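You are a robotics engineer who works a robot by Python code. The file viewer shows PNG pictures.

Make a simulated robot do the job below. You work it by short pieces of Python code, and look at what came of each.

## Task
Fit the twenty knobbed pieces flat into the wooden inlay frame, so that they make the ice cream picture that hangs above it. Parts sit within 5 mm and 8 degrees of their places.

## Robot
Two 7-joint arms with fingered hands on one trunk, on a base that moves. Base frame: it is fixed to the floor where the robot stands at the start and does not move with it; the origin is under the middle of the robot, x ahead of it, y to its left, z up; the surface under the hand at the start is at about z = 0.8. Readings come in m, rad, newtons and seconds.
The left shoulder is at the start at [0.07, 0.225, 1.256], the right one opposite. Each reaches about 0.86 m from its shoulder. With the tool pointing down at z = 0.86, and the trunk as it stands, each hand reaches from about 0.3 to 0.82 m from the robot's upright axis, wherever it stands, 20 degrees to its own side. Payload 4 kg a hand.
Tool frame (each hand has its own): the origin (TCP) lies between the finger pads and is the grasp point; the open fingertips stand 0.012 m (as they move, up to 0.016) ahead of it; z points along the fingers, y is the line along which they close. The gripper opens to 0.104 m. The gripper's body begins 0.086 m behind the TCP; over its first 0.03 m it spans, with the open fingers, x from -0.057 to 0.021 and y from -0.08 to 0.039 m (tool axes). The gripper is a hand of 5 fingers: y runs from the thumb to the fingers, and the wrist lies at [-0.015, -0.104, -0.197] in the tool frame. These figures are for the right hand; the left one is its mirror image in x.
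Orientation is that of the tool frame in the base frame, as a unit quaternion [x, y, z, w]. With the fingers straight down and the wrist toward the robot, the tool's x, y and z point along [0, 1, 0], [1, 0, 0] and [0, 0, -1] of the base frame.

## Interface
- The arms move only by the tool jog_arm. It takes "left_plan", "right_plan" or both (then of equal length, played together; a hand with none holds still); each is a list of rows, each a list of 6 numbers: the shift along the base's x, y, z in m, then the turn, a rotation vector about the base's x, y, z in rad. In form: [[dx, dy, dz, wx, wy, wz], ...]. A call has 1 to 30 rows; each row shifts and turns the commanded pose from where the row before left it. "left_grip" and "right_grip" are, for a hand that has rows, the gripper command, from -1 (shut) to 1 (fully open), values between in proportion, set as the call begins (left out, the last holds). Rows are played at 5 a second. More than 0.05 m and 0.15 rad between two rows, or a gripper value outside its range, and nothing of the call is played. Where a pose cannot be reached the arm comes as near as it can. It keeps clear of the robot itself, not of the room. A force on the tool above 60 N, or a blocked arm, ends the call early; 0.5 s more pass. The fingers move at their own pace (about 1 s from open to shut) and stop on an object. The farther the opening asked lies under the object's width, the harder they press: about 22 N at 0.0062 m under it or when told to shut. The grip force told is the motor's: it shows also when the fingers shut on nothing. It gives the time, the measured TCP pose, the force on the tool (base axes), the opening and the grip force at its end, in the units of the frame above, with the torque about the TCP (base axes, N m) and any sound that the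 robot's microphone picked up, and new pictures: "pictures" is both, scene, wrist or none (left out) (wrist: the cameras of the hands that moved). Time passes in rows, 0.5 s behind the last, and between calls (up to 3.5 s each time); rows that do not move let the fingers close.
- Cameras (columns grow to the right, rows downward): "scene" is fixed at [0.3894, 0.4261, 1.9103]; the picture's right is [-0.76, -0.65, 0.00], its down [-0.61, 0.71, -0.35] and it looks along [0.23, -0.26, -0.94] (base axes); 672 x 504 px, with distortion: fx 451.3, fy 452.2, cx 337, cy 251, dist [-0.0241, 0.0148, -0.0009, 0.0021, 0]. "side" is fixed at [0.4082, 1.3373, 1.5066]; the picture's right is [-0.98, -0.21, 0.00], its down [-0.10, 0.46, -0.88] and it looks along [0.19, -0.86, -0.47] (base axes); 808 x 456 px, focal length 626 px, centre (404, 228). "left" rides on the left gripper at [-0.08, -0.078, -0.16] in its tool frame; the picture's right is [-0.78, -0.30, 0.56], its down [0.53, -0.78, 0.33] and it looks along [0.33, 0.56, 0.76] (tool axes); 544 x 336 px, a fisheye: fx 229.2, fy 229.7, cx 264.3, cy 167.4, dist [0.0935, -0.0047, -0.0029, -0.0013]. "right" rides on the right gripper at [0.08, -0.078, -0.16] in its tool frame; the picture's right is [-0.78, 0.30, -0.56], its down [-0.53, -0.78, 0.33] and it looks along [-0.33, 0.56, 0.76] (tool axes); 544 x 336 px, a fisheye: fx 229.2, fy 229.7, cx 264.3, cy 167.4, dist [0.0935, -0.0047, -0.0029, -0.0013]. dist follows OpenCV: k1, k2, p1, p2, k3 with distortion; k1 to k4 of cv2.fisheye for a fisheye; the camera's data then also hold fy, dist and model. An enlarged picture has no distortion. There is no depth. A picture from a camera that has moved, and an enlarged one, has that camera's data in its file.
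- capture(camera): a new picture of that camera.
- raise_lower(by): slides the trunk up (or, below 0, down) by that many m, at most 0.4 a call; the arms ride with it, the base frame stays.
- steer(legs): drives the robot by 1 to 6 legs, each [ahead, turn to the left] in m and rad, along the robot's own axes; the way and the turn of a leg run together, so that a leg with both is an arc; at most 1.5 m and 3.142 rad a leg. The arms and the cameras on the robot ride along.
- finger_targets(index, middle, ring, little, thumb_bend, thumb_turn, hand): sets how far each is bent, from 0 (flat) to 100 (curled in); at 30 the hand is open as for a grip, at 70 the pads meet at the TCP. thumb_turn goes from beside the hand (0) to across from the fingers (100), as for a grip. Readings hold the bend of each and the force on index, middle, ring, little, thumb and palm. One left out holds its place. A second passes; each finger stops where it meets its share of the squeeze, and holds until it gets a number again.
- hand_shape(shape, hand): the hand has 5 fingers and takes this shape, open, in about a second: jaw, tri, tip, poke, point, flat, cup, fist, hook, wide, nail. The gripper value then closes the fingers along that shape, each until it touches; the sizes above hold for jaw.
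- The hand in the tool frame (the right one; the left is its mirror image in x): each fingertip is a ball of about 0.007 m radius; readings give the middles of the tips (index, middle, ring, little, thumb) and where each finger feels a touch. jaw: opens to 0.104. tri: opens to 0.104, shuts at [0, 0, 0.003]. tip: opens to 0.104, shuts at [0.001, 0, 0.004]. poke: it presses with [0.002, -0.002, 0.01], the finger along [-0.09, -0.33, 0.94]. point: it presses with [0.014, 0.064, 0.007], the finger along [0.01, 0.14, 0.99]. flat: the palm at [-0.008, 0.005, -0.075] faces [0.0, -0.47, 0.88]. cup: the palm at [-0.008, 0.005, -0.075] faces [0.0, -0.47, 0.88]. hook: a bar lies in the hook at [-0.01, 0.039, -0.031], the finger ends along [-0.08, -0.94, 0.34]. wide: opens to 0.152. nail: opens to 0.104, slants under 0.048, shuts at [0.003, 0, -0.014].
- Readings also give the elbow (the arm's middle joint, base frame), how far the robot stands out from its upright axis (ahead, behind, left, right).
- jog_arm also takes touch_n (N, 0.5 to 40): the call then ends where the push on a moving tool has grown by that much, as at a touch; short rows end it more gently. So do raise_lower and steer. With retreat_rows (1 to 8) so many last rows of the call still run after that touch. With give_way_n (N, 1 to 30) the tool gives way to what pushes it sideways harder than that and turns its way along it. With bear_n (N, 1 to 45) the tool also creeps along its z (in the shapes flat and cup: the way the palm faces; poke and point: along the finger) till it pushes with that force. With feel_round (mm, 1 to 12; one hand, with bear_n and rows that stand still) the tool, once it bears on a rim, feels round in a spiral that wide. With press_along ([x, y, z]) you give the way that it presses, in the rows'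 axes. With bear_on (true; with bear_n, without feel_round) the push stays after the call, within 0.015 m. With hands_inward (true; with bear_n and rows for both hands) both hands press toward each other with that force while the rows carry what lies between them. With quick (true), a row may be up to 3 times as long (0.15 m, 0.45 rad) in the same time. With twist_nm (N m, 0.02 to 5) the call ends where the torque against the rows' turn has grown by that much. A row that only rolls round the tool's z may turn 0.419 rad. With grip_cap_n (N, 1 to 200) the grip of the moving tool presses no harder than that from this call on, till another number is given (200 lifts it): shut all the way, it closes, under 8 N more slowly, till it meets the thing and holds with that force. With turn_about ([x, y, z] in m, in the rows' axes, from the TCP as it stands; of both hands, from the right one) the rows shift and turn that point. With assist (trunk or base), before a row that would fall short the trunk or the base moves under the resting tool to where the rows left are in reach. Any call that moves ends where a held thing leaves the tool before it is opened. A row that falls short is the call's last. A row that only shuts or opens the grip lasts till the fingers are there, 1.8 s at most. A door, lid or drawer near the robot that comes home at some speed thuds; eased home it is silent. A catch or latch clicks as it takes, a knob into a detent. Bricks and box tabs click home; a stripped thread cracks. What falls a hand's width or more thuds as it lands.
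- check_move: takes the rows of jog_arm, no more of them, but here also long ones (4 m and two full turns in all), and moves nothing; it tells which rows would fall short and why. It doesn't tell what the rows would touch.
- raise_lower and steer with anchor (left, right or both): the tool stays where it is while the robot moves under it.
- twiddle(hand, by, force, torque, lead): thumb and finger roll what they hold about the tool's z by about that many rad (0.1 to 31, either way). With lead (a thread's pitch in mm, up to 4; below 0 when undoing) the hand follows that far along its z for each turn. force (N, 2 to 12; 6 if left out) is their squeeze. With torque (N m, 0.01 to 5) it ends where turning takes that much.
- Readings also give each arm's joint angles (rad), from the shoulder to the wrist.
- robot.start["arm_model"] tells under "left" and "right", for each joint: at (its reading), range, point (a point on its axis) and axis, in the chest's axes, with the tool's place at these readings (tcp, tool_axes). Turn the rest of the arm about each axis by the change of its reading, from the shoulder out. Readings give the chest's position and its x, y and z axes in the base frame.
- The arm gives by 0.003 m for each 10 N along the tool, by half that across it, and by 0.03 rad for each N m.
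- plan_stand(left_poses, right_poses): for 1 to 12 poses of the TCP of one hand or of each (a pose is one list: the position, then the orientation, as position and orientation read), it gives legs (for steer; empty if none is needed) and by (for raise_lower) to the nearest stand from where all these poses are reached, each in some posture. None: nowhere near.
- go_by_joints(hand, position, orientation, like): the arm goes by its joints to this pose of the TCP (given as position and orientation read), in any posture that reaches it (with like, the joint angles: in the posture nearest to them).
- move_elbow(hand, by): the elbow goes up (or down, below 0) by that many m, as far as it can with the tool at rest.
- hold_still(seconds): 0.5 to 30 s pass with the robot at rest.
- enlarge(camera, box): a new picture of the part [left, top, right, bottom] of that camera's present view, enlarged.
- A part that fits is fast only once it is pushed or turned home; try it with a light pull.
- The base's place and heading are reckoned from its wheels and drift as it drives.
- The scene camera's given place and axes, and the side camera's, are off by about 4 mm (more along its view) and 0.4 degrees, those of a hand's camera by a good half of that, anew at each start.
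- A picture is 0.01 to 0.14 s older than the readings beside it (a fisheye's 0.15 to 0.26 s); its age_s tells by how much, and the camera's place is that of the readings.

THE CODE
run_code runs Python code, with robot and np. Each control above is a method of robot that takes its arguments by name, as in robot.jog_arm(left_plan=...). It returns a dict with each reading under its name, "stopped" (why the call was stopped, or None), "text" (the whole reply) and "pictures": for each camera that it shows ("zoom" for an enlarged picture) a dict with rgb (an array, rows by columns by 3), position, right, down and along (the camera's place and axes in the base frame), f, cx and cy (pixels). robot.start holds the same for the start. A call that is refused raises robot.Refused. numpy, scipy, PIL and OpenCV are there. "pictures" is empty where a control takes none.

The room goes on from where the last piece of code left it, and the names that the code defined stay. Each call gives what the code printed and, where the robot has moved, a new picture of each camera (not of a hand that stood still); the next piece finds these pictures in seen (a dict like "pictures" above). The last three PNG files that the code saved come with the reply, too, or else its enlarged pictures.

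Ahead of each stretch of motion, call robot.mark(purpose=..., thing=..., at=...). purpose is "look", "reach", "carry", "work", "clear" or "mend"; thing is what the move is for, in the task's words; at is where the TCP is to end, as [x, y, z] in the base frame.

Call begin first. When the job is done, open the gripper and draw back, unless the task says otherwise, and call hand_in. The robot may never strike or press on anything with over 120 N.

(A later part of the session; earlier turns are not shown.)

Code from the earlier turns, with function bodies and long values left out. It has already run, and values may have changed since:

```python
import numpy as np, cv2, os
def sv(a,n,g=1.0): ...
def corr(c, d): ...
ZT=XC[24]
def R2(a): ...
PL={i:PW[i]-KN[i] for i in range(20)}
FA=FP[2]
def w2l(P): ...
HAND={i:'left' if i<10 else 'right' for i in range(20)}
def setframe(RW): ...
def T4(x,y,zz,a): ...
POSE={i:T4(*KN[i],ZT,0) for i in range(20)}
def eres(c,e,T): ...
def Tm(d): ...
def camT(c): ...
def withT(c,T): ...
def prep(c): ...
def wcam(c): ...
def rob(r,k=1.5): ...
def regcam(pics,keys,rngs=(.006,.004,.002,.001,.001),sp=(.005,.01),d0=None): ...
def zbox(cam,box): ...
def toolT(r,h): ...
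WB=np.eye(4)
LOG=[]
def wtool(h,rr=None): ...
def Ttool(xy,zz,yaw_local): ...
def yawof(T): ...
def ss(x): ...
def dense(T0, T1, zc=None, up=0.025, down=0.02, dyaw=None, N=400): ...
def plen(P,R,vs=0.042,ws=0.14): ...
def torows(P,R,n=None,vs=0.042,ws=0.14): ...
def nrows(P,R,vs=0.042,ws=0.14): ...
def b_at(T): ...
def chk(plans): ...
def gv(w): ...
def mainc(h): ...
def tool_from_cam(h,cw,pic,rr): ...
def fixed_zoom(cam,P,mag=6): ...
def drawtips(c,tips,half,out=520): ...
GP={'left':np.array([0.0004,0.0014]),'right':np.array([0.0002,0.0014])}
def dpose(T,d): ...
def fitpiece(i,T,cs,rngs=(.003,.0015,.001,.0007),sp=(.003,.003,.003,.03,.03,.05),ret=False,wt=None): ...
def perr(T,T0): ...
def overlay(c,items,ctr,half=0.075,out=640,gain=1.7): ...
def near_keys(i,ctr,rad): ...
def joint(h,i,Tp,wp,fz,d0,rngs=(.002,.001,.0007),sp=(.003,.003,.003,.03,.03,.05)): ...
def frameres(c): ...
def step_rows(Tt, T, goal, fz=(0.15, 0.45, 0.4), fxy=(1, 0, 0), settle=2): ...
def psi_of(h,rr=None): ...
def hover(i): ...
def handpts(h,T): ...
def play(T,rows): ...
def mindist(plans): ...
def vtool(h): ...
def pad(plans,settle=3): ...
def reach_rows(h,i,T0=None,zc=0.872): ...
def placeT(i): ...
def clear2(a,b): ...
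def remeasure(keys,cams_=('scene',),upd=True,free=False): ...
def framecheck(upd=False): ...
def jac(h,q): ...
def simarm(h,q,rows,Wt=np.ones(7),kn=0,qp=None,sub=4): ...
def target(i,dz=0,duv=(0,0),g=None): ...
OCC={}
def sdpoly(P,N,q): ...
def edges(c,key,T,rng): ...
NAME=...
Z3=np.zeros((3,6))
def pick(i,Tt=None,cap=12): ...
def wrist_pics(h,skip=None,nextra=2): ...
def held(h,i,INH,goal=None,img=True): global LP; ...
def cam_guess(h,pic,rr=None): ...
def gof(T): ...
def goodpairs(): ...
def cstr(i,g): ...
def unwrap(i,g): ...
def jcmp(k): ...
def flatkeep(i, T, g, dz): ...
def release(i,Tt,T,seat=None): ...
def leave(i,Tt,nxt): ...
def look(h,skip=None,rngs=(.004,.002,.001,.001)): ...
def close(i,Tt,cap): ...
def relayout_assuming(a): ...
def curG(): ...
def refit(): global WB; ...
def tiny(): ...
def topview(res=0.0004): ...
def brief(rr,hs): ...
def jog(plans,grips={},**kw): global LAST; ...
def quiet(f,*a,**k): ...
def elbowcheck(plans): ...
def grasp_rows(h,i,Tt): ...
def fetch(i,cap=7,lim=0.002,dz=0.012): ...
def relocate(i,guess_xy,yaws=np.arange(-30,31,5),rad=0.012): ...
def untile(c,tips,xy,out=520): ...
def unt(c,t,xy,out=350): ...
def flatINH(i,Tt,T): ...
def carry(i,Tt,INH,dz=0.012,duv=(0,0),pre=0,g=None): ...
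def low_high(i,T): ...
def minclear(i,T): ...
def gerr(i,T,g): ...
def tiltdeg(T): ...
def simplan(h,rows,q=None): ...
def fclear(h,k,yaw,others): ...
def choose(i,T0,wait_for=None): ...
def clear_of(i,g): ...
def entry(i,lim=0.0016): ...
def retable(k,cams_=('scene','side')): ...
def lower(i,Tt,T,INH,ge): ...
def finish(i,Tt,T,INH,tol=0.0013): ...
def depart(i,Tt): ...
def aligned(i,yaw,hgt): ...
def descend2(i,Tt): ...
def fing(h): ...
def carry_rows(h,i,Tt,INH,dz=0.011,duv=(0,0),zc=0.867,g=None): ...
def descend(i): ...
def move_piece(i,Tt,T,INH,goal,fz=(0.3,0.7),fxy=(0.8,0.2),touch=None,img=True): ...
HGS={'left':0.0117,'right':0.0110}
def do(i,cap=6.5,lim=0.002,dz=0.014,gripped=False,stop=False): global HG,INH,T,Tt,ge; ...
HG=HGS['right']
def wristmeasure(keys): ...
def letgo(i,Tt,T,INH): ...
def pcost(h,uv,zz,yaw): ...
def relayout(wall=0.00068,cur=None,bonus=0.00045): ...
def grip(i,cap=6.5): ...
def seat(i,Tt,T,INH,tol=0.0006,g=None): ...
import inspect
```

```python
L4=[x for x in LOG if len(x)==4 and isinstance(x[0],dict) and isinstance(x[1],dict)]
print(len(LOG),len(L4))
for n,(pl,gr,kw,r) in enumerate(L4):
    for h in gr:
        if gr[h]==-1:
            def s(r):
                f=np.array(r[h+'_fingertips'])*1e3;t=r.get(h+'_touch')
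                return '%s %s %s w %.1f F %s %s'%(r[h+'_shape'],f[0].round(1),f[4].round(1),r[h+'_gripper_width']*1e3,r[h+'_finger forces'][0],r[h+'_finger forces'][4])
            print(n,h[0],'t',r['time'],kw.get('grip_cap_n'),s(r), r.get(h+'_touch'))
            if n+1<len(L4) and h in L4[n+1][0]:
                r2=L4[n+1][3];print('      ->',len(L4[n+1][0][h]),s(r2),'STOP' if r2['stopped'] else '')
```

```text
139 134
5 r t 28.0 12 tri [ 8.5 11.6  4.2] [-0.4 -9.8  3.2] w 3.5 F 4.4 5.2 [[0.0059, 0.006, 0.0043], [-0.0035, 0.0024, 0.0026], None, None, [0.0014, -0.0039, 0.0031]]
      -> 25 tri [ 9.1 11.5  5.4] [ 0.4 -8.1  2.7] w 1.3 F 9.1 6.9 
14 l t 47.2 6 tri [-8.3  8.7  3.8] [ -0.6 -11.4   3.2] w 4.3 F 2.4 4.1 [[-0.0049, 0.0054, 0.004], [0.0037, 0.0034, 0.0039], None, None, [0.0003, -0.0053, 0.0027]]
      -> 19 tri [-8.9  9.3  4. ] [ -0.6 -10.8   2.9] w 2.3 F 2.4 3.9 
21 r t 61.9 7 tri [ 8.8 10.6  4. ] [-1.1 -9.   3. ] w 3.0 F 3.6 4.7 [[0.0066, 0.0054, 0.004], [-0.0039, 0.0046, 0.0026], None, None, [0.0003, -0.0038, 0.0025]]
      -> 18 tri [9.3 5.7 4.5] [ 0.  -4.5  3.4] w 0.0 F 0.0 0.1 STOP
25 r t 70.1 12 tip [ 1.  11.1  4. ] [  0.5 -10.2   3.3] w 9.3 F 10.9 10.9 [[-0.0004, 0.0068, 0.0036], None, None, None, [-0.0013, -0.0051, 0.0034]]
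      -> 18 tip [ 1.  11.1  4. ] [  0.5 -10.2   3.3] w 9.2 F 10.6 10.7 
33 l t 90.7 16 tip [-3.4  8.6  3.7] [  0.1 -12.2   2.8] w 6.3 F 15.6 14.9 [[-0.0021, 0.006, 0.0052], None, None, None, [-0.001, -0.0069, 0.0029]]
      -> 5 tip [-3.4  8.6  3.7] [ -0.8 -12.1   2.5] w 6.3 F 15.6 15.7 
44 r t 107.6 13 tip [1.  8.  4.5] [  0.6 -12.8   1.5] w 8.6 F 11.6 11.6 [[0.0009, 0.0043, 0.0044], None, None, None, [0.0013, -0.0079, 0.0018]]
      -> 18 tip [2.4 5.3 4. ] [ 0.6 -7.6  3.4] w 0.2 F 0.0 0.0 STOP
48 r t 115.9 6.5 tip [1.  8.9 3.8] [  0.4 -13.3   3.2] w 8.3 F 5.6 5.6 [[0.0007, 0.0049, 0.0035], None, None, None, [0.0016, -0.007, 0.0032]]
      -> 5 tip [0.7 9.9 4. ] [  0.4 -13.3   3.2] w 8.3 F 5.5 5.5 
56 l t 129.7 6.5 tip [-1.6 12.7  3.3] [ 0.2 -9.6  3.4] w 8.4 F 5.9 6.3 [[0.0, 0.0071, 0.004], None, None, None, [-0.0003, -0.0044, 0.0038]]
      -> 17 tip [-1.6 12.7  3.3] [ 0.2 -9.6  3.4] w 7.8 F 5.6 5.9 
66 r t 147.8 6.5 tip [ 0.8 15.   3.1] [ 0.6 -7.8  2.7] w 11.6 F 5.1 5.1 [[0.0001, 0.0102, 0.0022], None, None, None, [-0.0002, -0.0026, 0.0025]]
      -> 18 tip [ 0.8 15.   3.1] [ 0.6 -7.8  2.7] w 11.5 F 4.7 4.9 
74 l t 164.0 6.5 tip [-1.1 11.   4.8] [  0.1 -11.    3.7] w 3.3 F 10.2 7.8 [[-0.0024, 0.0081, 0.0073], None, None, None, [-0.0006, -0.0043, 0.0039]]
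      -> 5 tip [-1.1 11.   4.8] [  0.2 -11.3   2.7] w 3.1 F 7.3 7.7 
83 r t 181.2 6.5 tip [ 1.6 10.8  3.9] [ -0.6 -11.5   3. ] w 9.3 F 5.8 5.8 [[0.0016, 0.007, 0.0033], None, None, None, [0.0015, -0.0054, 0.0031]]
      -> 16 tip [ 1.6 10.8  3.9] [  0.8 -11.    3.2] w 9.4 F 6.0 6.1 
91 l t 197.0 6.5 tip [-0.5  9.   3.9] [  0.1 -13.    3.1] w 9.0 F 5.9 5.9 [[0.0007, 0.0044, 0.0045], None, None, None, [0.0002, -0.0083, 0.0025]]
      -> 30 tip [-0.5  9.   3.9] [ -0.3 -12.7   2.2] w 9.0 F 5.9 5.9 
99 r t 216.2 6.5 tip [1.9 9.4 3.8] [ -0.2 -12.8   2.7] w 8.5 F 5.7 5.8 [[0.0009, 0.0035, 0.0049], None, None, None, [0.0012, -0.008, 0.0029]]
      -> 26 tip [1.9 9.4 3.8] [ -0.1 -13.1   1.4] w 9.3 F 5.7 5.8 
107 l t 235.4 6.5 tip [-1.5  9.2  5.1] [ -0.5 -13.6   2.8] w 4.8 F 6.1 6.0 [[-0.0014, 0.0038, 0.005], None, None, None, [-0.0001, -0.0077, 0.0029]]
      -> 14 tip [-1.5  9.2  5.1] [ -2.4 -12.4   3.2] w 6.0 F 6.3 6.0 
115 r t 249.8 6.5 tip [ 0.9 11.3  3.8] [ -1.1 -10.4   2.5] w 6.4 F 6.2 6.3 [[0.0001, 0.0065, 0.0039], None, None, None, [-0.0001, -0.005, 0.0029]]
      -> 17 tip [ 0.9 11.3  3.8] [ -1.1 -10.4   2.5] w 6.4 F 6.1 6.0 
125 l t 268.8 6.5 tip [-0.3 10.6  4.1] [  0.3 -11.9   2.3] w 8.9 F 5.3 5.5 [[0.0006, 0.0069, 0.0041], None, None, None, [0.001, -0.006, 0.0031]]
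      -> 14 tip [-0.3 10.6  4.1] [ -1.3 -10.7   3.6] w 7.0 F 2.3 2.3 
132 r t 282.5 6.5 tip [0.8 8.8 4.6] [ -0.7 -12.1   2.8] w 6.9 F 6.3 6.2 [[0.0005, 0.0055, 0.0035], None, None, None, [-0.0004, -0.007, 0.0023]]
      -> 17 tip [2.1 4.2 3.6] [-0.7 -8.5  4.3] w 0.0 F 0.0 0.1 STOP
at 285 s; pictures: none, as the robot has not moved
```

```python
h='right';OCC.clear()
pics=wrist_pics(h,18)
d,cw,n,md=regcam(pics,[k for k in POSE if k!=18],rngs=(.004,.002,.001,.001),d0=cam_guess(h,pics[0]),sp=(.003,.005))
print(n,md)
cz_=prep(corr(wcam(prep(zbox(h,[215,200,325,300]))),d))
print(cz_['rgb'].shape)
def ip(c,u,v,z):
    r=c['right']*(u-c['cx'])/c['f']+c['down']*(v-c['cy'])/c['f']+c['along'];return c['position']+r*(z-c['position'][2])/r[2]
A=np.array([ip(cz_,*p,ZT) for p in[(176,288),(267,402),(349,250),(202,160)]]);K=ip(cz_,288,253,ZT+0.015)
print(np.round(w2l(K),4),np.round((A-K)[:,:2]*1e3,1))
from scipy.spatial import cKDTree
tr=cKDTree(PL[18])
best=min((tr.query((A-K)[:,:2]@R2(a))[0].sum(),a) for a in np.radians(np.arange(0,360,1)));print(best,np.degrees(best[1]-FA-gof(POSE[18])[2]))
T18,info=fitpiece(18,T4(K[0],K[1],ZT,best[1]),[cz_],rngs=(.003,.0015,.001,.0007),sp=(.004,.004,1e-5,1e-4,1e-4,.08));print(info,gof(T18),perr(T18,POSE[18]))
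sv(overlay(cz_,[(18,T18,(255,0,0))],T18[:3,3],0.05,600),'a.png')
```

```text
2310 8.651154535208037e-05
(544, 544, 3)
[-0.0846 -0.2049] [[-10.1  19.9]
 [-30.9  -8.4]
 [  6.4 -30.6]
 [ 19.6  17.1]]
(np.float64(0.002272107606041992), np.float64(4.991641660703783)) 286.0
right:71/73(0.06) sd [0.09 0.06 0.01][0.01 0.01 0.24] [-0.08509539 -0.20539598 -1.15401358] d(uv,z) [ 52.21 209.03  -0.  ] mm tilt(u,v) [-0. -0.] yaw -73.69 deg
at 285 s; pictures: a.png
```

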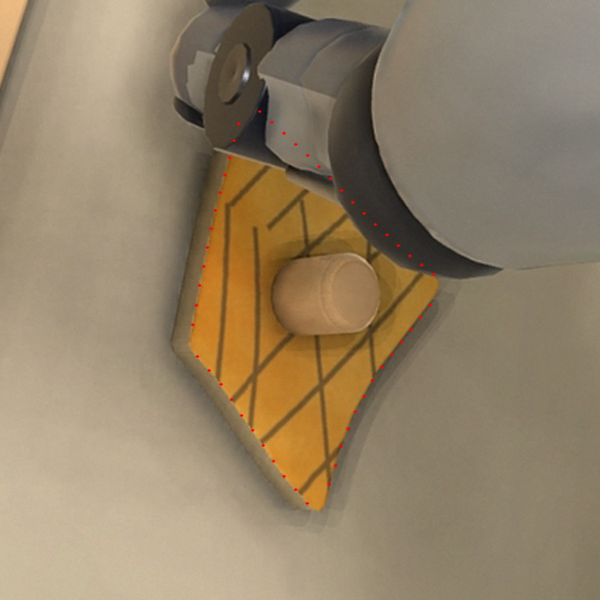

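```python
POSE[18]=T18
def descend(i,purpose='reach'):
    h=HAND[i];Tt,wp=quiet(look,h)
    rows,Tg=grasp_rows(h,i,Tt)
    robot.mark(purpose=PURP,thing=NAME[i],at=b_at(Tg))
    jog({h:np.vstack([rows,Z3])})
    Tt,wp=quiet(look,h);k=(np.linalg.inv(Tt)@POSE[i])[:3,3];print('  knob in tool',np.round(k*1e3,2))
    return Tt,k
def grip(i,cap=6.5):
    h=HAND[i];Tt,k=descend(i)
    for n in range(2):
        if abs(k[0]-GP[h][0])<(0.00055,0.00065)[n] and abs(k[2]-HG)<0.0011 and abs(k[1]-GP[h][1])<0.0025: break
        d=Tt[:3,:3]@(k-np.r_[GP[h],HG])*0.85;jog({h:np.vstack([np.r_[d@WB[:3,:3],0,0,0],Z3])});Tt,wp=quiet(look,h);k=(np.linalg.inv(Tt)@POSE[i])[:3,3];print('  knob in tool',np.round(k*1e3,2))
    assert abs(k[0]-GP[h][0])<0.0008 and abs(k[1]-GP[h][1])<0.003 and abs(k[2]-HG)<0.0015,'off the knob'
    return pinch(i,Tt,cap)
def pinch(i,Tt,cap=6.5):
    h=HAND[i]
    r=jog({h:np.zeros((6,6))},{h:-1},grip_cap_n=cap);fing(h);f=r[h+'_fingertips']
    assert min(r[h+'_finger forces'][k] for k in(0,4))>3.5 and f[0][1]-f[4][1]>0.0195,'weak grip'
    Tt,T,INH=quiet(held,h,i,np.linalg.inv(Tt)@POSE[i],POSE[i],False);print('  gripped:',perr(T,POSE[i]),np.round(INH[:3,3]*1e3,1))
    assert abs(INH[0,3]-GP[h][0])<0.0015,'knob far off the pinch line'
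    return Tt,T,INH
PURP='mend'
Tt=vtool('right');choose(18,Tt,0)
rows=torows(*dense(Tt,hover(18)));pl=pad({'right':rows},3);print(len(pl['right']),elbowcheck(pl),chk(pl)[:30],gv(0.022))
print(np.round(pl['right'],3))
```

```text
next 18 pick 29 place 46 elbow v -0.412 margin 0.41 finger room 0.010 cost 0.6
  sim elbow end [-0.44 -0.42] 0.98 min v -0.415 margin 0.41
10 True every row is in reach
right fi -0.5686274509803921
[[-0.002 -0.003 -0.001  0.001  0.001  0.042]
 [-0.004 -0.007 -0.003  0.001  0.002  0.09 ]
 [-0.005 -0.01  -0.004  0.002  0.002  0.12 ]
 [-0.005 -0.01  -0.004  0.002  0.002  0.12 ]
 [-0.005 -0.01  -0.004  0.002  0.002  0.12 ]
 [-0.004 -0.007 -0.003  0.002  0.001  0.09 ]
 [-0.002 -0.003 -0.001  0.001  0.001  0.042]
 [ 0.     0.     0.     0.     0.     0.   ]
 [ 0.     0.     0.     0.     0.     0.   ]
 [ 0.     0.     0.     0.     0.     0.   ]]
at 285 s; pictures: scene, side
```

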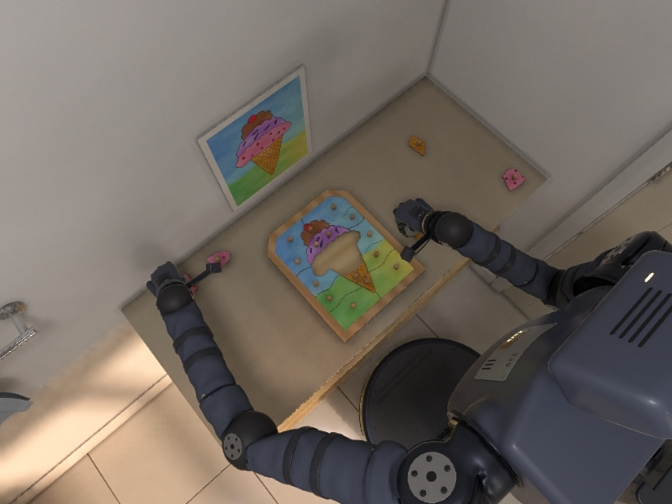

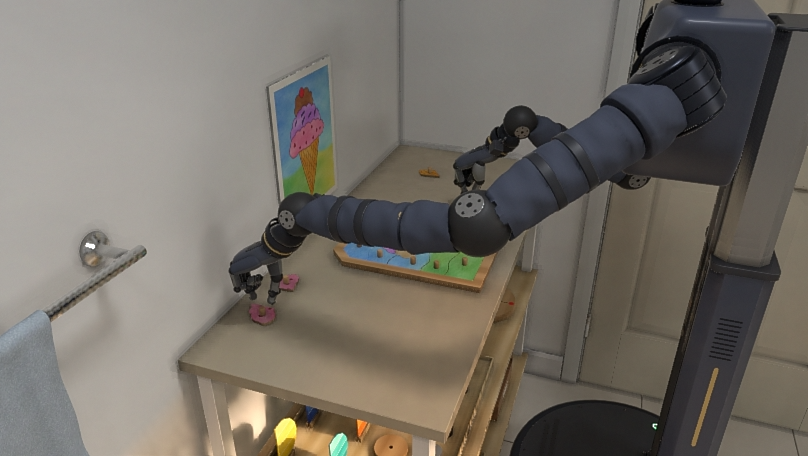

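```python
robot.mark(purpose='mend',thing=NAME[18],at=b_at(hover(18)))
jog(pl,{'right':gv(0.022)})
def refit_table(i):
    h=HAND[i];Tt,wp=quiet(look,h,i);ctr=POSE[i][:3,:2]@PL[i].mean(0)+POSE[i][:3,3]
    cs=wp+[fixed_zoom(c,ctr) for c in('scene',)]
    T_,info=fitpiece(i,POSE[i],cs,rngs=(.002,.001,.0007),sp=(.002,.002,1e-5,1e-4,1e-4,.04));print('table',i,perr(T_,POSE[i]),info);POSE[i]=T_
    sv(np.hstack([overlay(c,[(i,T_,(255,0,0))],T_[:3,3],0.05,450) for c in(cs[0],cs[-1])]),'a.png')
refit_table(18)
try:
    relayout();ge=entry(18,0.0022);HG=HGS['right']
    Tt,T,INH=grip(18,6.0)
except AssertionError as e: print('HALT',e)
```

```text
R t 287.3 stop None [-0.084 -0.205] z 0.8467 yaw 30.1 F [0.43, -0.14, -0.12] w 0.0225 gf 0.1 [0.0, 0.1, 0.0] elb [-0.44 -0.41] 0.99
table 18 d(uv,z) [ 0.12  0.17 -0.  ] mm tilt(u,v) [-0. -0.] yaw 0.14 deg right:84/84(0.05) scene:72/74(0.05) sd [0.06 0.05 0.01][0.01 0.01 0.15]
  tightest planned gaps [(0.69, (19, 0)), (0.73, (6, 0)), (0.79, (11, 0))]
  goal-nominal [0.26 0.01] -0.52 {5: 1.2, 6: 0.42, 2: 1.15} entry offset [ 1.27 -1.92] -0.02 {5: 3.44, 6: 2.65, 2: 2.65}
R t 288.6 stop None [-0.084 -0.205] z 0.8187 yaw 30.1 F [0.17, 0.0, 1.8] w 0.0236 gf 0.0 [1.5, 0.1, 0.2] elb [-0.44 -0.41] 0.98
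  knob in tool [-0.14  0.14 11.2 ]
R t 290.3 stop None [-0.084 -0.205] z 0.8188 yaw 30.1 F [0.33, 0.2, 3.01] w 0.0073 gf 6.0 [10.5, 0.0, 6.6] elb [-0.44 -0.41] 0.98
  tips [1.4 7.1 4.4] [  0.3 -15.4   2.8] 69.0 64.0
  gripped: d(uv,z) [-2.64 -1.7  -0.96] mm tilt(u,v) [-0.83  0.42] yaw 1.73 deg [-0.3 -3.1 12.7]
at 290 s; pictures: scene, right, side, a.png
```

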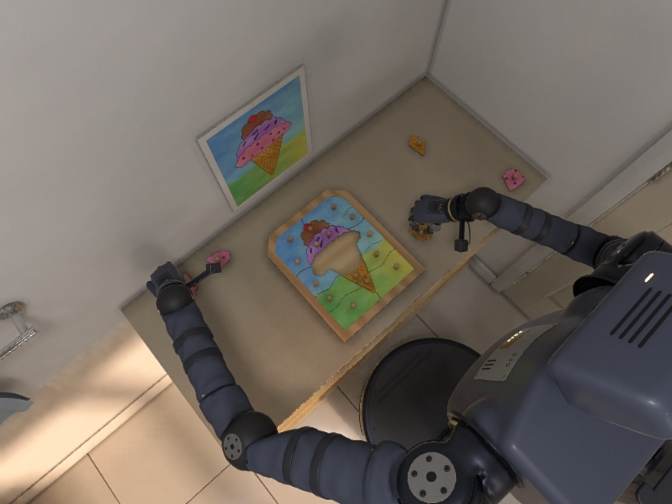

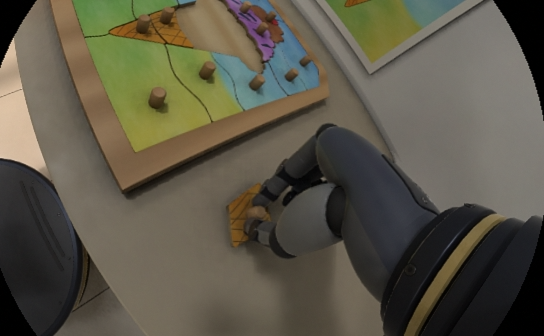

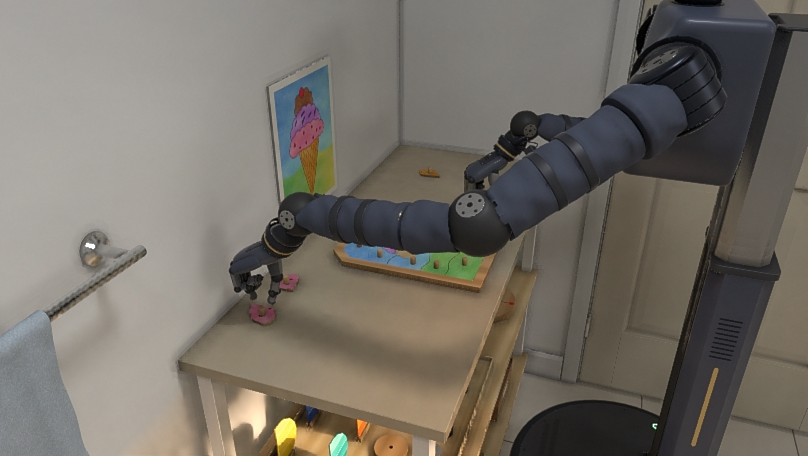

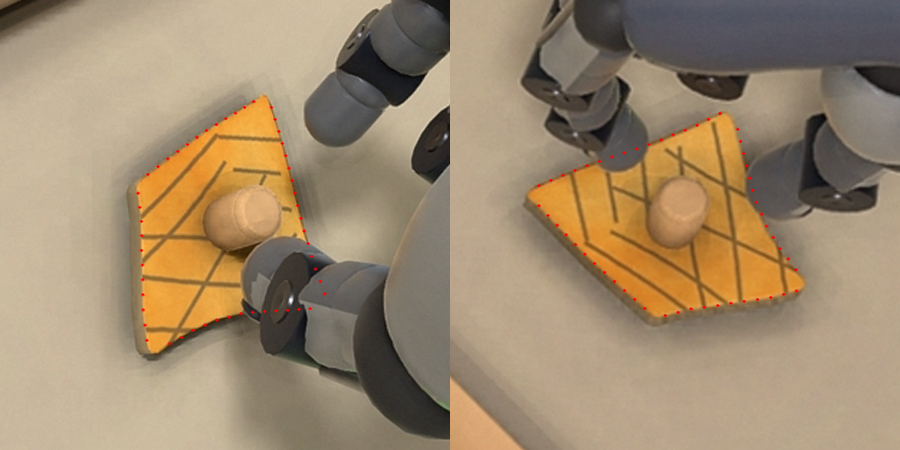

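```python
robot.mark(purpose='carry',thing=NAME[18],at=b_at(target(18,g=ge)@np.linalg.inv(INH)))
r=jog({'right':[[0,0,0.004,0,0,0],[0,0,0.007,0,0,0],[0]*6,[0]*6,[0]*6]});fing('right')
Tt,T,INH=held('right',18,INH,POSE[18])
```

```text
R t 291.6 stop None [-0.085 -0.205] z 0.8289 yaw 30.1 F [-0.08, 0.06, 0.08] w 0.0049 gf 6.1 [6.6, 0.0, 7.2] elb [-0.44 -0.41] 0.98
  tips [1.7 6.8 3.9] [  0.3 -15.4   2.8] 68.0 65.0
  fit right:72/72(0.04) scene:67/67(0.05) static 1708(0.08) sd [0.14 0.11 0.34] [0.68 0.48 0.31]
  vision-reading [-0.65  0.23  1.04] in hand [ 0.1 -2.2 11.7] slip [ 0.38  0.89 -0.98] [ 1.   -0.16 -4.17]
  PIECE 18 vs goal: d(uv,z) [-2.39 -1.21  9.87] mm tilt(u,v) [0.07 1.15] yaw 5.90 deg
      wrist only d(uv,z) [-2.18 -1.27  9.55] mm tilt(u,v) [-0.17  0.97] yaw 6.03 deg
      fixed only d(uv,z) [-2.42 -1.17  9.85] mm tilt(u,v) [0.24 0.94] yaw 5.89 deg
at 292 s; pictures: scene, right, side, a.png
```

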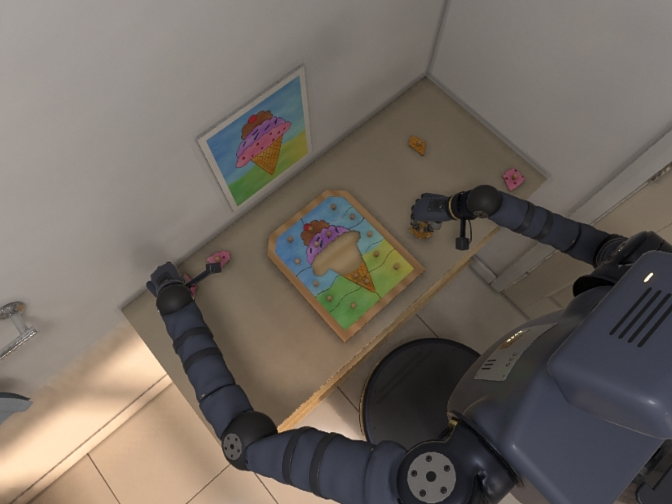

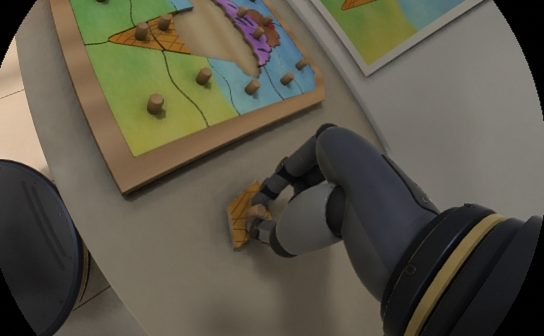

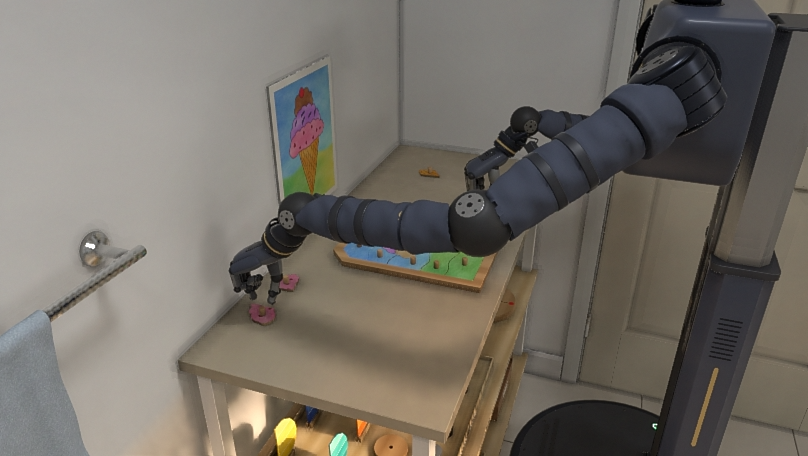

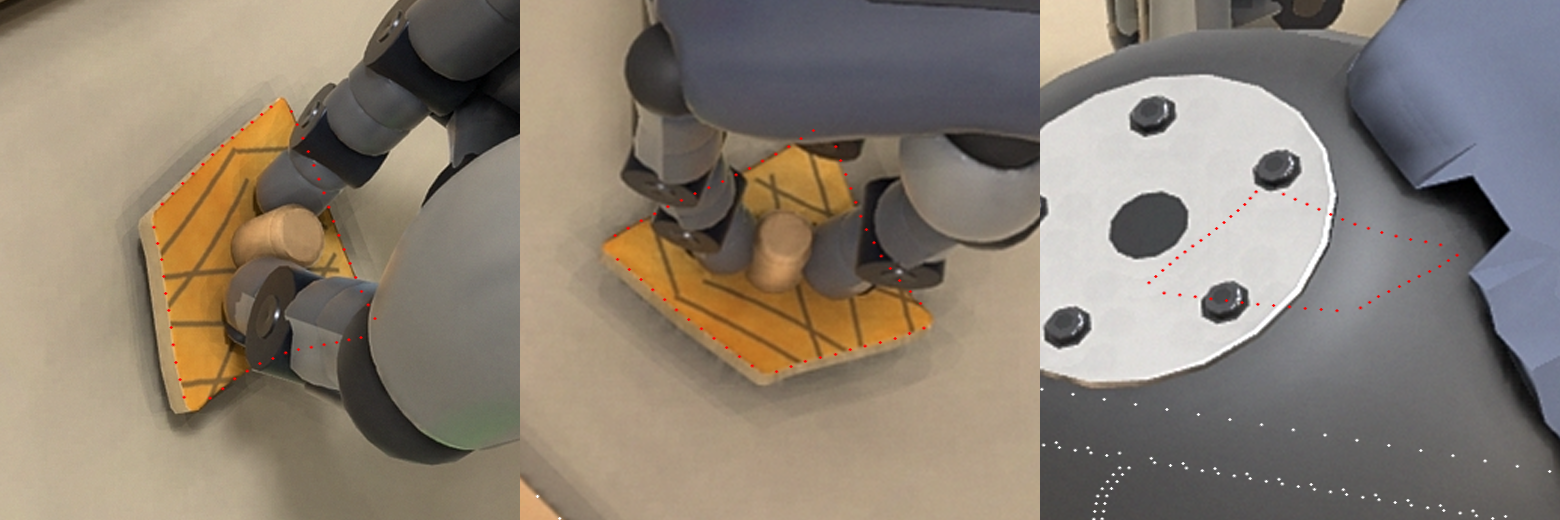

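```python
LAST=robot.hold_still(seconds=1.5);fing('right');print(LAST['right_finger forces'],LAST['right_gripper_width'],LAST['right_touch'])
Tt,T,INH=held('right',18,INH,POSE[18],False);tiny()
```

```text
tips [2.  8.3 4.8] [  1.2 -15.2   2.9] 67.0 66.0
[6.4, 0.1, 0.0, 0.0, 6.6, 0.0] 0.0031 [[0.0014, 0.0032, 0.0052], None, None, None, [0.0014, -0.0091, 0.0042]]
  fit right:60/60(0.04) scene:38/40(0.04) static 1675(0.07) sd [0.19 0.12 0.38] [0.82 0.57 0.34]
  vision-reading [-0.72  0.2   1.  ] in hand [ 0.5 -2.  12.2] slip [0.44 0.17 0.53] [ 1.11 -0.68  5.14]
  PIECE 18 vs goal: d(uv,z) [-2.53 -0.8   9.21] mm tilt(u,v) [0.8  2.26] yaw 0.75 deg
      wrist only d(uv,z) [-2.33 -0.83  8.98] mm tilt(u,v) [0.67 1.81] yaw 0.79 deg
      fixed only d(uv,z) [-2.66 -0.68  9.07] mm tilt(u,v) [0.73 1.65] yaw 0.48 deg
at 293 s; pictures: scene, side, a.png
```

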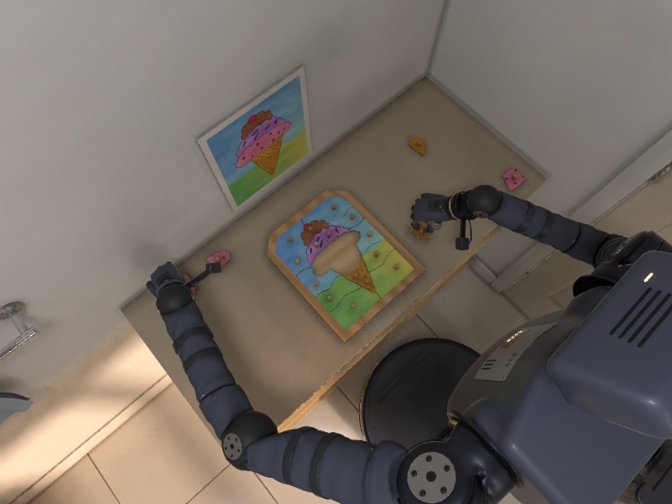

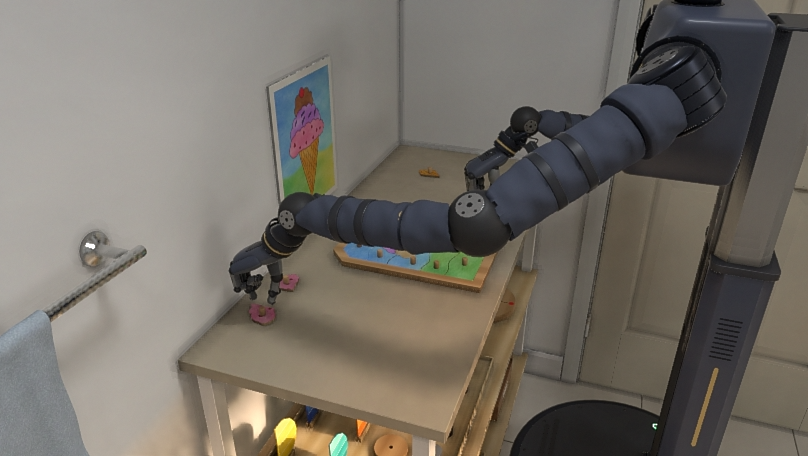

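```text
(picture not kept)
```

```python
LAST=robot.hold_still(seconds=1.5);fing('right');print(LAST['right_finger forces'],LAST['right_gripper_width'],LAST['right_touch'])
Tt,T,INH=held('right',18,INH,POSE[18],True)
```

```text
tips [2.  8.3 4.8] [  0.3 -13.4   2.8] 67.0 66.0
[6.5, 0.0, 0.1, 0.0, 6.6, 0.0] 0.0034 [[0.0, 0.0027, 0.0051], None, None, None, [0.0001, -0.0092, 0.0049]]
  fit right:68/68(0.03) scene:15/16(0.07) static 1760(0.07) sd [0.29 0.14 0.53] [0.77 0.6  0.35]
  vision-reading [-0.68  0.16  1.14] in hand [ 0.1 -1.7 13.1] slip [-0.4   0.35  0.86] [-0.78  0.3  -0.06]
  PIECE 18 vs goal: d(uv,z) [-1.99 -1.02  8.49] mm tilt(u,v) [0.3  1.64] yaw 0.83 deg
      wrist only d(uv,z) [-2.12 -1.    8.69] mm tilt(u,v) [0.35 1.56] yaw 0.79 deg
      fixed only d(uv,z) [-2.21 -1.28  8.58] mm tilt(u,v) [0.53 1.6 ] yaw 2.67 deg
at 295 s; pictures: scene, side, a.png
```

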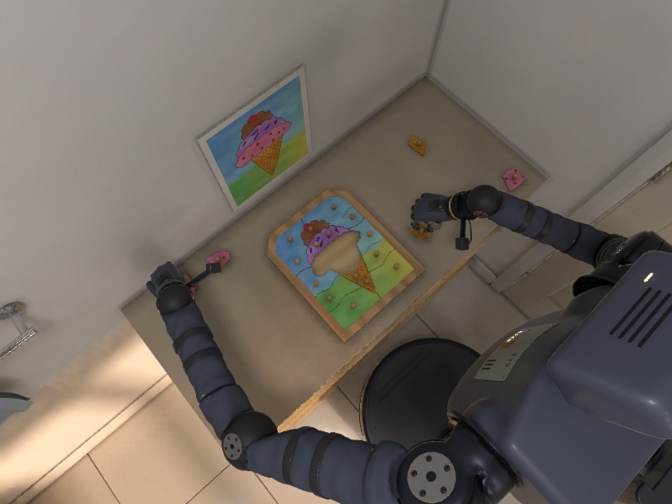

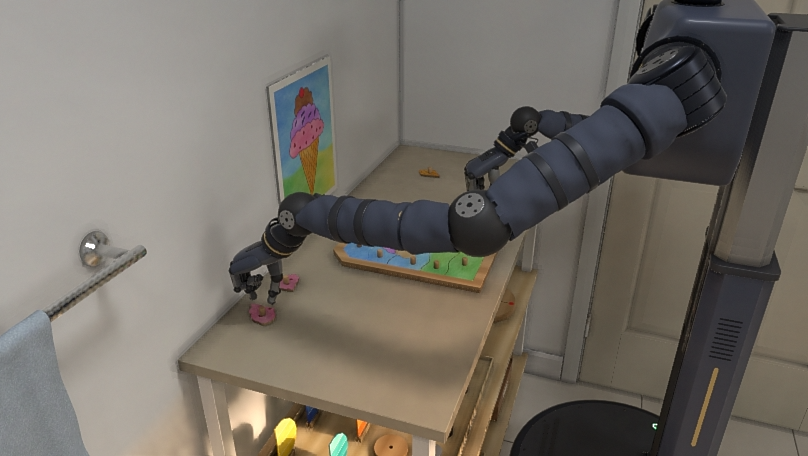

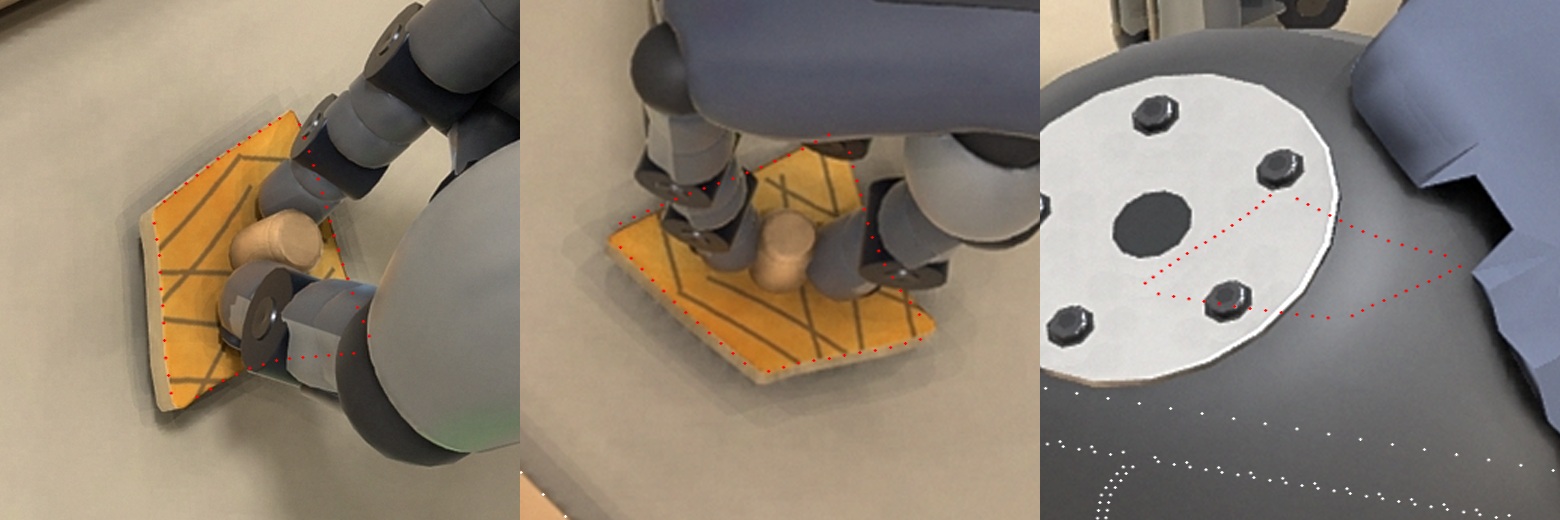

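```python
wp,fz=LP
for nm,cs in(('wrist',wp),('scene',fz[:1])):
    T_,info=fitpiece(18,T,cs,rngs=(.004,.003,.002,.001,.0007));print(nm,perr(T_,POSE[18]),info,np.round((np.linalg.inv(Tt)@T_)[:3,3]*1e3,1))
print([c.get('age_s') for c in wp+fz])
Tt,T,INH=held('right',18,INH,POSE[18],True)
```

```text
wrist d(uv,z) [-2.2  -0.97  8.84] mm tilt(u,v) [0.47 1.67] yaw 0.69 deg right:72/72(0.03) sd [0.5  0.18 0.86][0.8  0.66 0.38] [ 0.2 -1.8 12.7]
scene d(uv,z) [-2.24 -1.42  8.32] mm tilt(u,v) [0.45 1.28] yaw 3.09 deg scene:67/67(0.04) sd [0.33 1.09 2.51][1.28 1.26 0.66] [-0.1 -2.1 13.2]
[0.213, 0.213, 0.213, 0.021, 0.033]
  fit right:68/68(0.03) scene:14/15(0.17) static 1761(0.07) sd [0.32 0.15 0.57] [0.76 0.61 0.37]
  vision-reading [-0.7   0.16  1.18] in hand [ 0.3 -1.9 12.6] slip [ 0.17 -0.2  -0.42] [0.1  0.28 0.08]
  PIECE 18 vs goal: d(uv,z) [-2.26 -0.98  8.95] mm tilt(u,v) [0.52 1.46] yaw 0.75 deg
      wrist only d(uv,z) [-2.21 -0.98  8.88] mm tilt(u,v) [0.49 1.59] yaw 0.70 deg
      fixed only d(uv,z) [-2.37 -1.12  9.01] mm tilt(u,v) [0.73 1.48] yaw 2.52 deg
at 295 s; pictures: a.png
```

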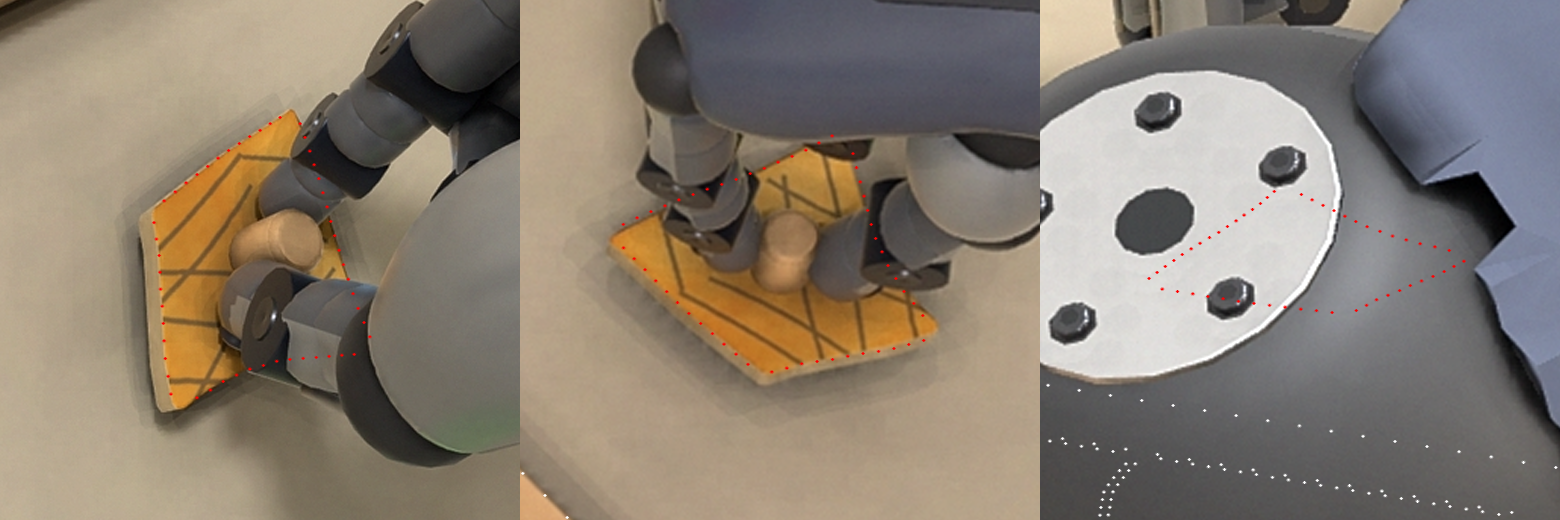

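```python
r=jog({'right':np.zeros((3,6))},{'right':-1},grip_cap_n=4);fing('right')
def split(i,T,Tt):
    wp,fz=LP;o=[]
    for nm,cs in(('wrist',wp),('scene',fz[:1])):
        T_,info=fitpiece(i,T,cs,rngs=(.004,.003,.002,.001,.0007))
        if T_ is not None: print(' ',nm,perr(T_,T),info[:18],np.round((np.linalg.inv(Tt)@T_)[:3,3]*1e3,1))
Tt,T,INH=held('right',18,INH,POSE[18],True);split(18,T,Tt)
```

```text
R t 295.7 stop None [-0.085 -0.205] z 0.8288 yaw 30.1 F [0.13, -0.01, -0.06] w 0.0048 gf 4.2 [5.0, 0.0, 5.1] elb [-0.44 -0.41] 0.98
  tips [1.  7.4 5.5] [  0.9 -15.6   2.8] 68.0 65.0
  fit right:61/61(0.06) scene:45/45(0.06) static 1687(0.07) sd [0.18 0.12 0.41] [0.88 0.64 0.33]
  vision-reading [-0.74  0.2   0.95] in hand [ 0.4 -2.2 11.6] slip [ 0.09 -0.34 -1.06] [ 0.26 -0.02  0.29]
  PIECE 18 vs goal: d(uv,z) [-2.64 -1.01  9.78] mm tilt(u,v) [0.72 1.56] yaw 0.44 deg
      wrist only d(uv,z) [-2.23 -1.08  9.26] mm tilt(u,v) [0.12 1.23] yaw 0.59 deg
      fixed only d(uv,z) [-2.63 -1.    9.42] mm tilt(u,v) [0.68 0.64] yaw 0.50 deg
  wrist d(uv,z) [ 0.46 -0.08 -0.6 ] mm tilt(u,v) [0.02 1.16] yaw 0.19 deg right:71/71(0.03)  [ 0.1 -1.9 12.2]
  scene d(uv,z) [-0.13  0.18  0.24] mm tilt(u,v) [0.5  1.23] yaw 0.18 deg scene:64/64(0.03)  [ 0.6 -2.2 11.3]
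at 296 s; pictures: scene, side, a.png
```

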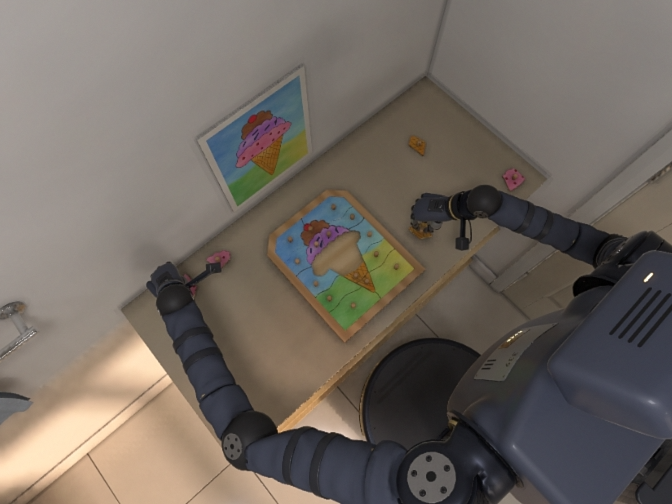

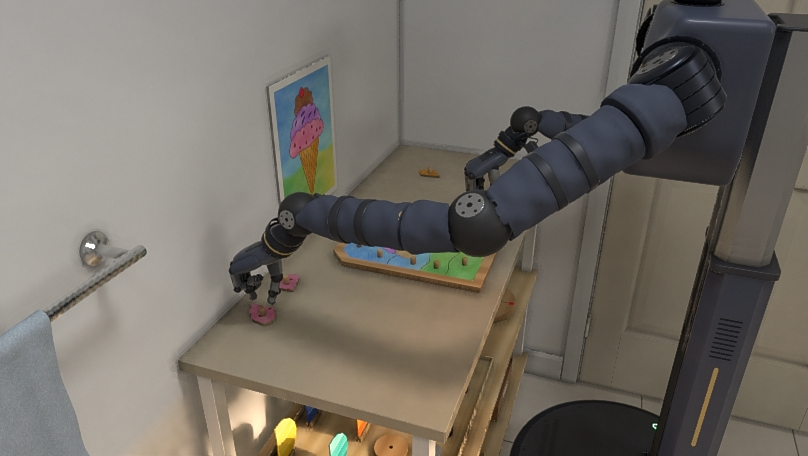

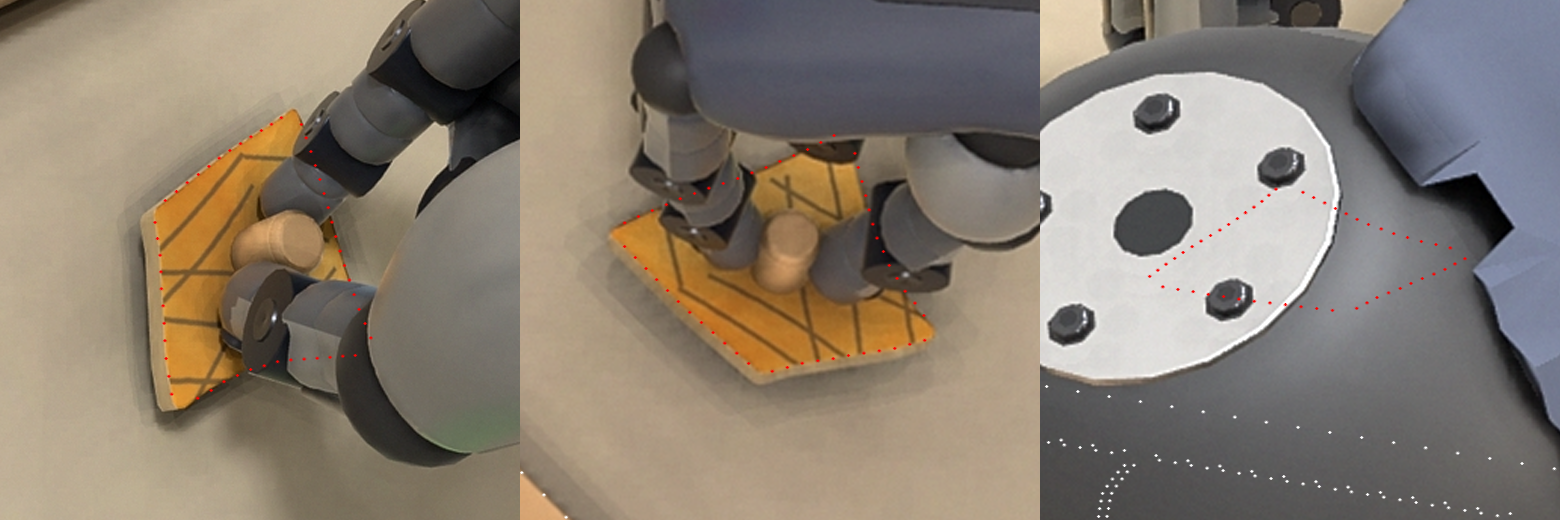

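```python
PURP='reach'
do(18,gripped=True)
```

```text
sim elbow end [-0.31 -0.27] 0.96 min v -0.416 margin 0.58
12 rows, gap to other hand 0.19 every row is in reach

R t 298.2 stop None [-0.018  0.015] z 0.8423 yaw 45.7 F [-0.09, 0.48, -0.01] w 0.0042 gf 4.4 [4.5, 0.0, 4.6] elb [-0.3  -0.29] 0.96
  fit right:73/73(0.04) scene:59/59(0.04) static 1698(0.08) sd [0.15 0.07 0.3 ] [0.76 0.42 0.28]
  vision-reading [-1.85 -0.41 -0.51] in hand [-0.3 -2.3 11.7] slip [-0.63 -0.12  0.13] [ 0.13  0.05 -1.39]
  PIECE 18 vs goal: d(uv,z) [ 2.35 -1.17 13.56] mm tilt(u,v) [ 0.25 -0.08] yaw 1.32 deg
      wrist only d(uv,z) [ 2.97 -1.06 12.56] mm tilt(u,v) [-0.23  0.09] yaw 1.48 deg
      fixed only d(uv,z) [ 2.34 -1.22 13.51] mm tilt(u,v) [ 0.22 -0.31] yaw 1.37 deg
  tips [1.1 7.4 5.3] [  0.9 -15.6   2.8] 67.0 65.0
  moved; off d(uv,z) [-1.79  0.53  0.64] mm tilt(u,v) [ 0.78 -2.14] yaw 0.45 deg | slip 2.0 deg {5: 2.39, 6: 1.54, 2: 0.91} h 0.2..2.1 F [-0.25, -0.06, 0.12]
  moved; off d(uv,z) [ 0.52 -0.93  0.31] mm tilt(u,v) [0.4  0.28] yaw -0.34 deg | slip 2.5 deg {5: 2.33, 6: 1.62, 2: 1.64} h 0.2..0.8 F [-0.08, -0.26, 0.2]
  moved; off d(uv,z) [-0.08  0.26 -0.1 ] mm tilt(u,v) [-0.06  0.3 ] yaw -0.08 deg | slip 0.5 deg {5: 1.31, 6: 0.6, 2: 1.18} h -0.0..0.3 F [0.16, 0.39, 0.02]
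R t 303.8 stop None [-0.022  0.017] z 0.8288 yaw 44.3 F [-0.06, -0.15, 0.12] w 0.0247 gf 0.0 [0.1, 0.0, 0.2] elb [-0.31 -0.28] 0.96
  after release d(uv,z) [ 0.39 -0.11 -0.56] mm tilt(u,v) [-0.32 -0.02] yaw 0.32 deg {5: 1.5, 6: 0.61, 2: 1.55}
  next 13 pick -29 place 124 elbow v -0.402 margin 0.41 finger room 0.010 cost 1.8
  sim elbow end [-0.3  -0.37] 0.99 min v -0.369 margin 0.77
16 rows, gap 0.18 every row is in reach

R t 307.3 stop None [ 0.107 -0.392] z 0.8463 yaw -30.0 F [0.5, -0.07, -0.36] w 0.0226 gf 0.0 [0.1, 0.0, 0.0] elb [-0.3  -0.37] 0.99
laid 18 d(uv,z) [0.57 0.24 0.  ] mm tilt(u,v) [0. 0.] yaw -0.07 deg scene:63/63(0.03) sd [0.08 0.12 0.01][0.01 0.01 0.28]
laid 5 d(uv,z) [ 0.19  0.29 -0.  ] mm tilt(u,v) [0. 0.] yaw 0.38 deg scene:142/142(0.05) sd [0.07 0.08 0.01][0.01 0.01 0.1 ]
laid 6 d(uv,z) [ 0.55 -0.18 -0.  ] mm tilt(u,v) [0. 0.] yaw 0.28 deg scene:173/173(0.03) sd [0.05 0.06 0.01][0.01 0.01 0.1 ]
laid 2 d(uv,z) [-0.07  0.51 -0.  ] mm tilt(u,v) [0. 0.] yaw -0.05 deg scene:102/102(0.03) sd [0.08 0.1  0.01][0.01 0.01 0.21]
at 307 s; pictures: scene, right, side, a.png
```

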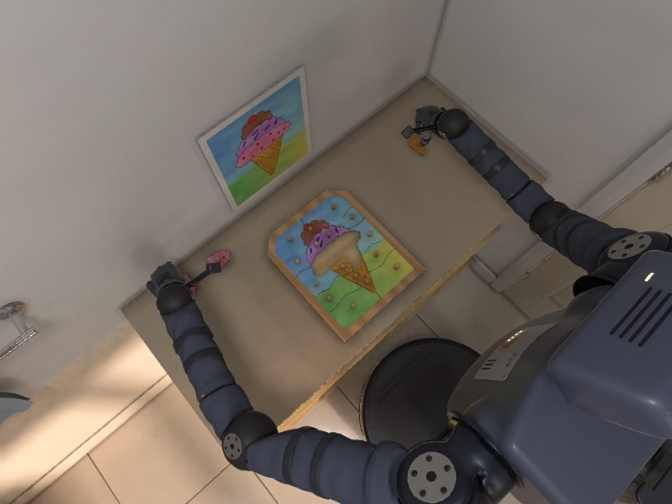

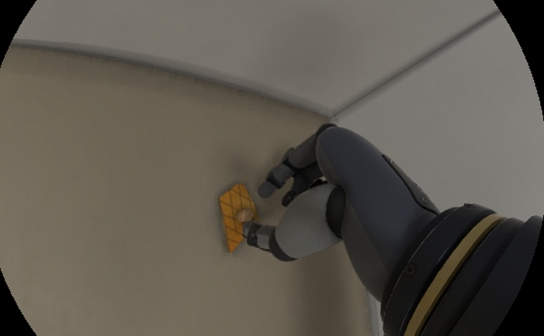

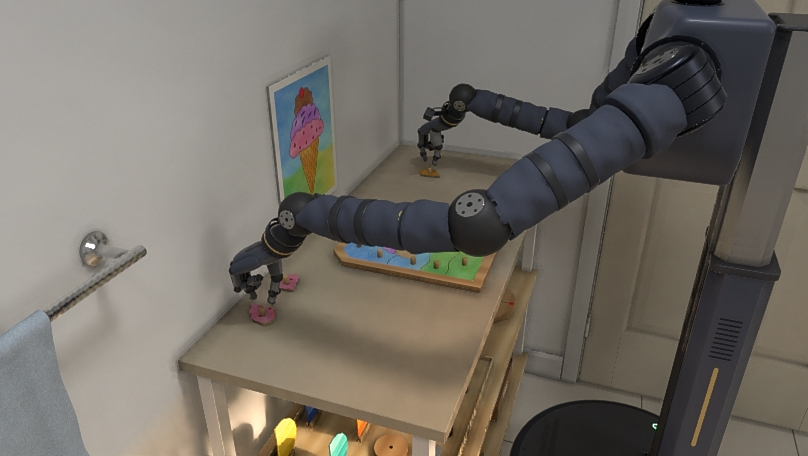

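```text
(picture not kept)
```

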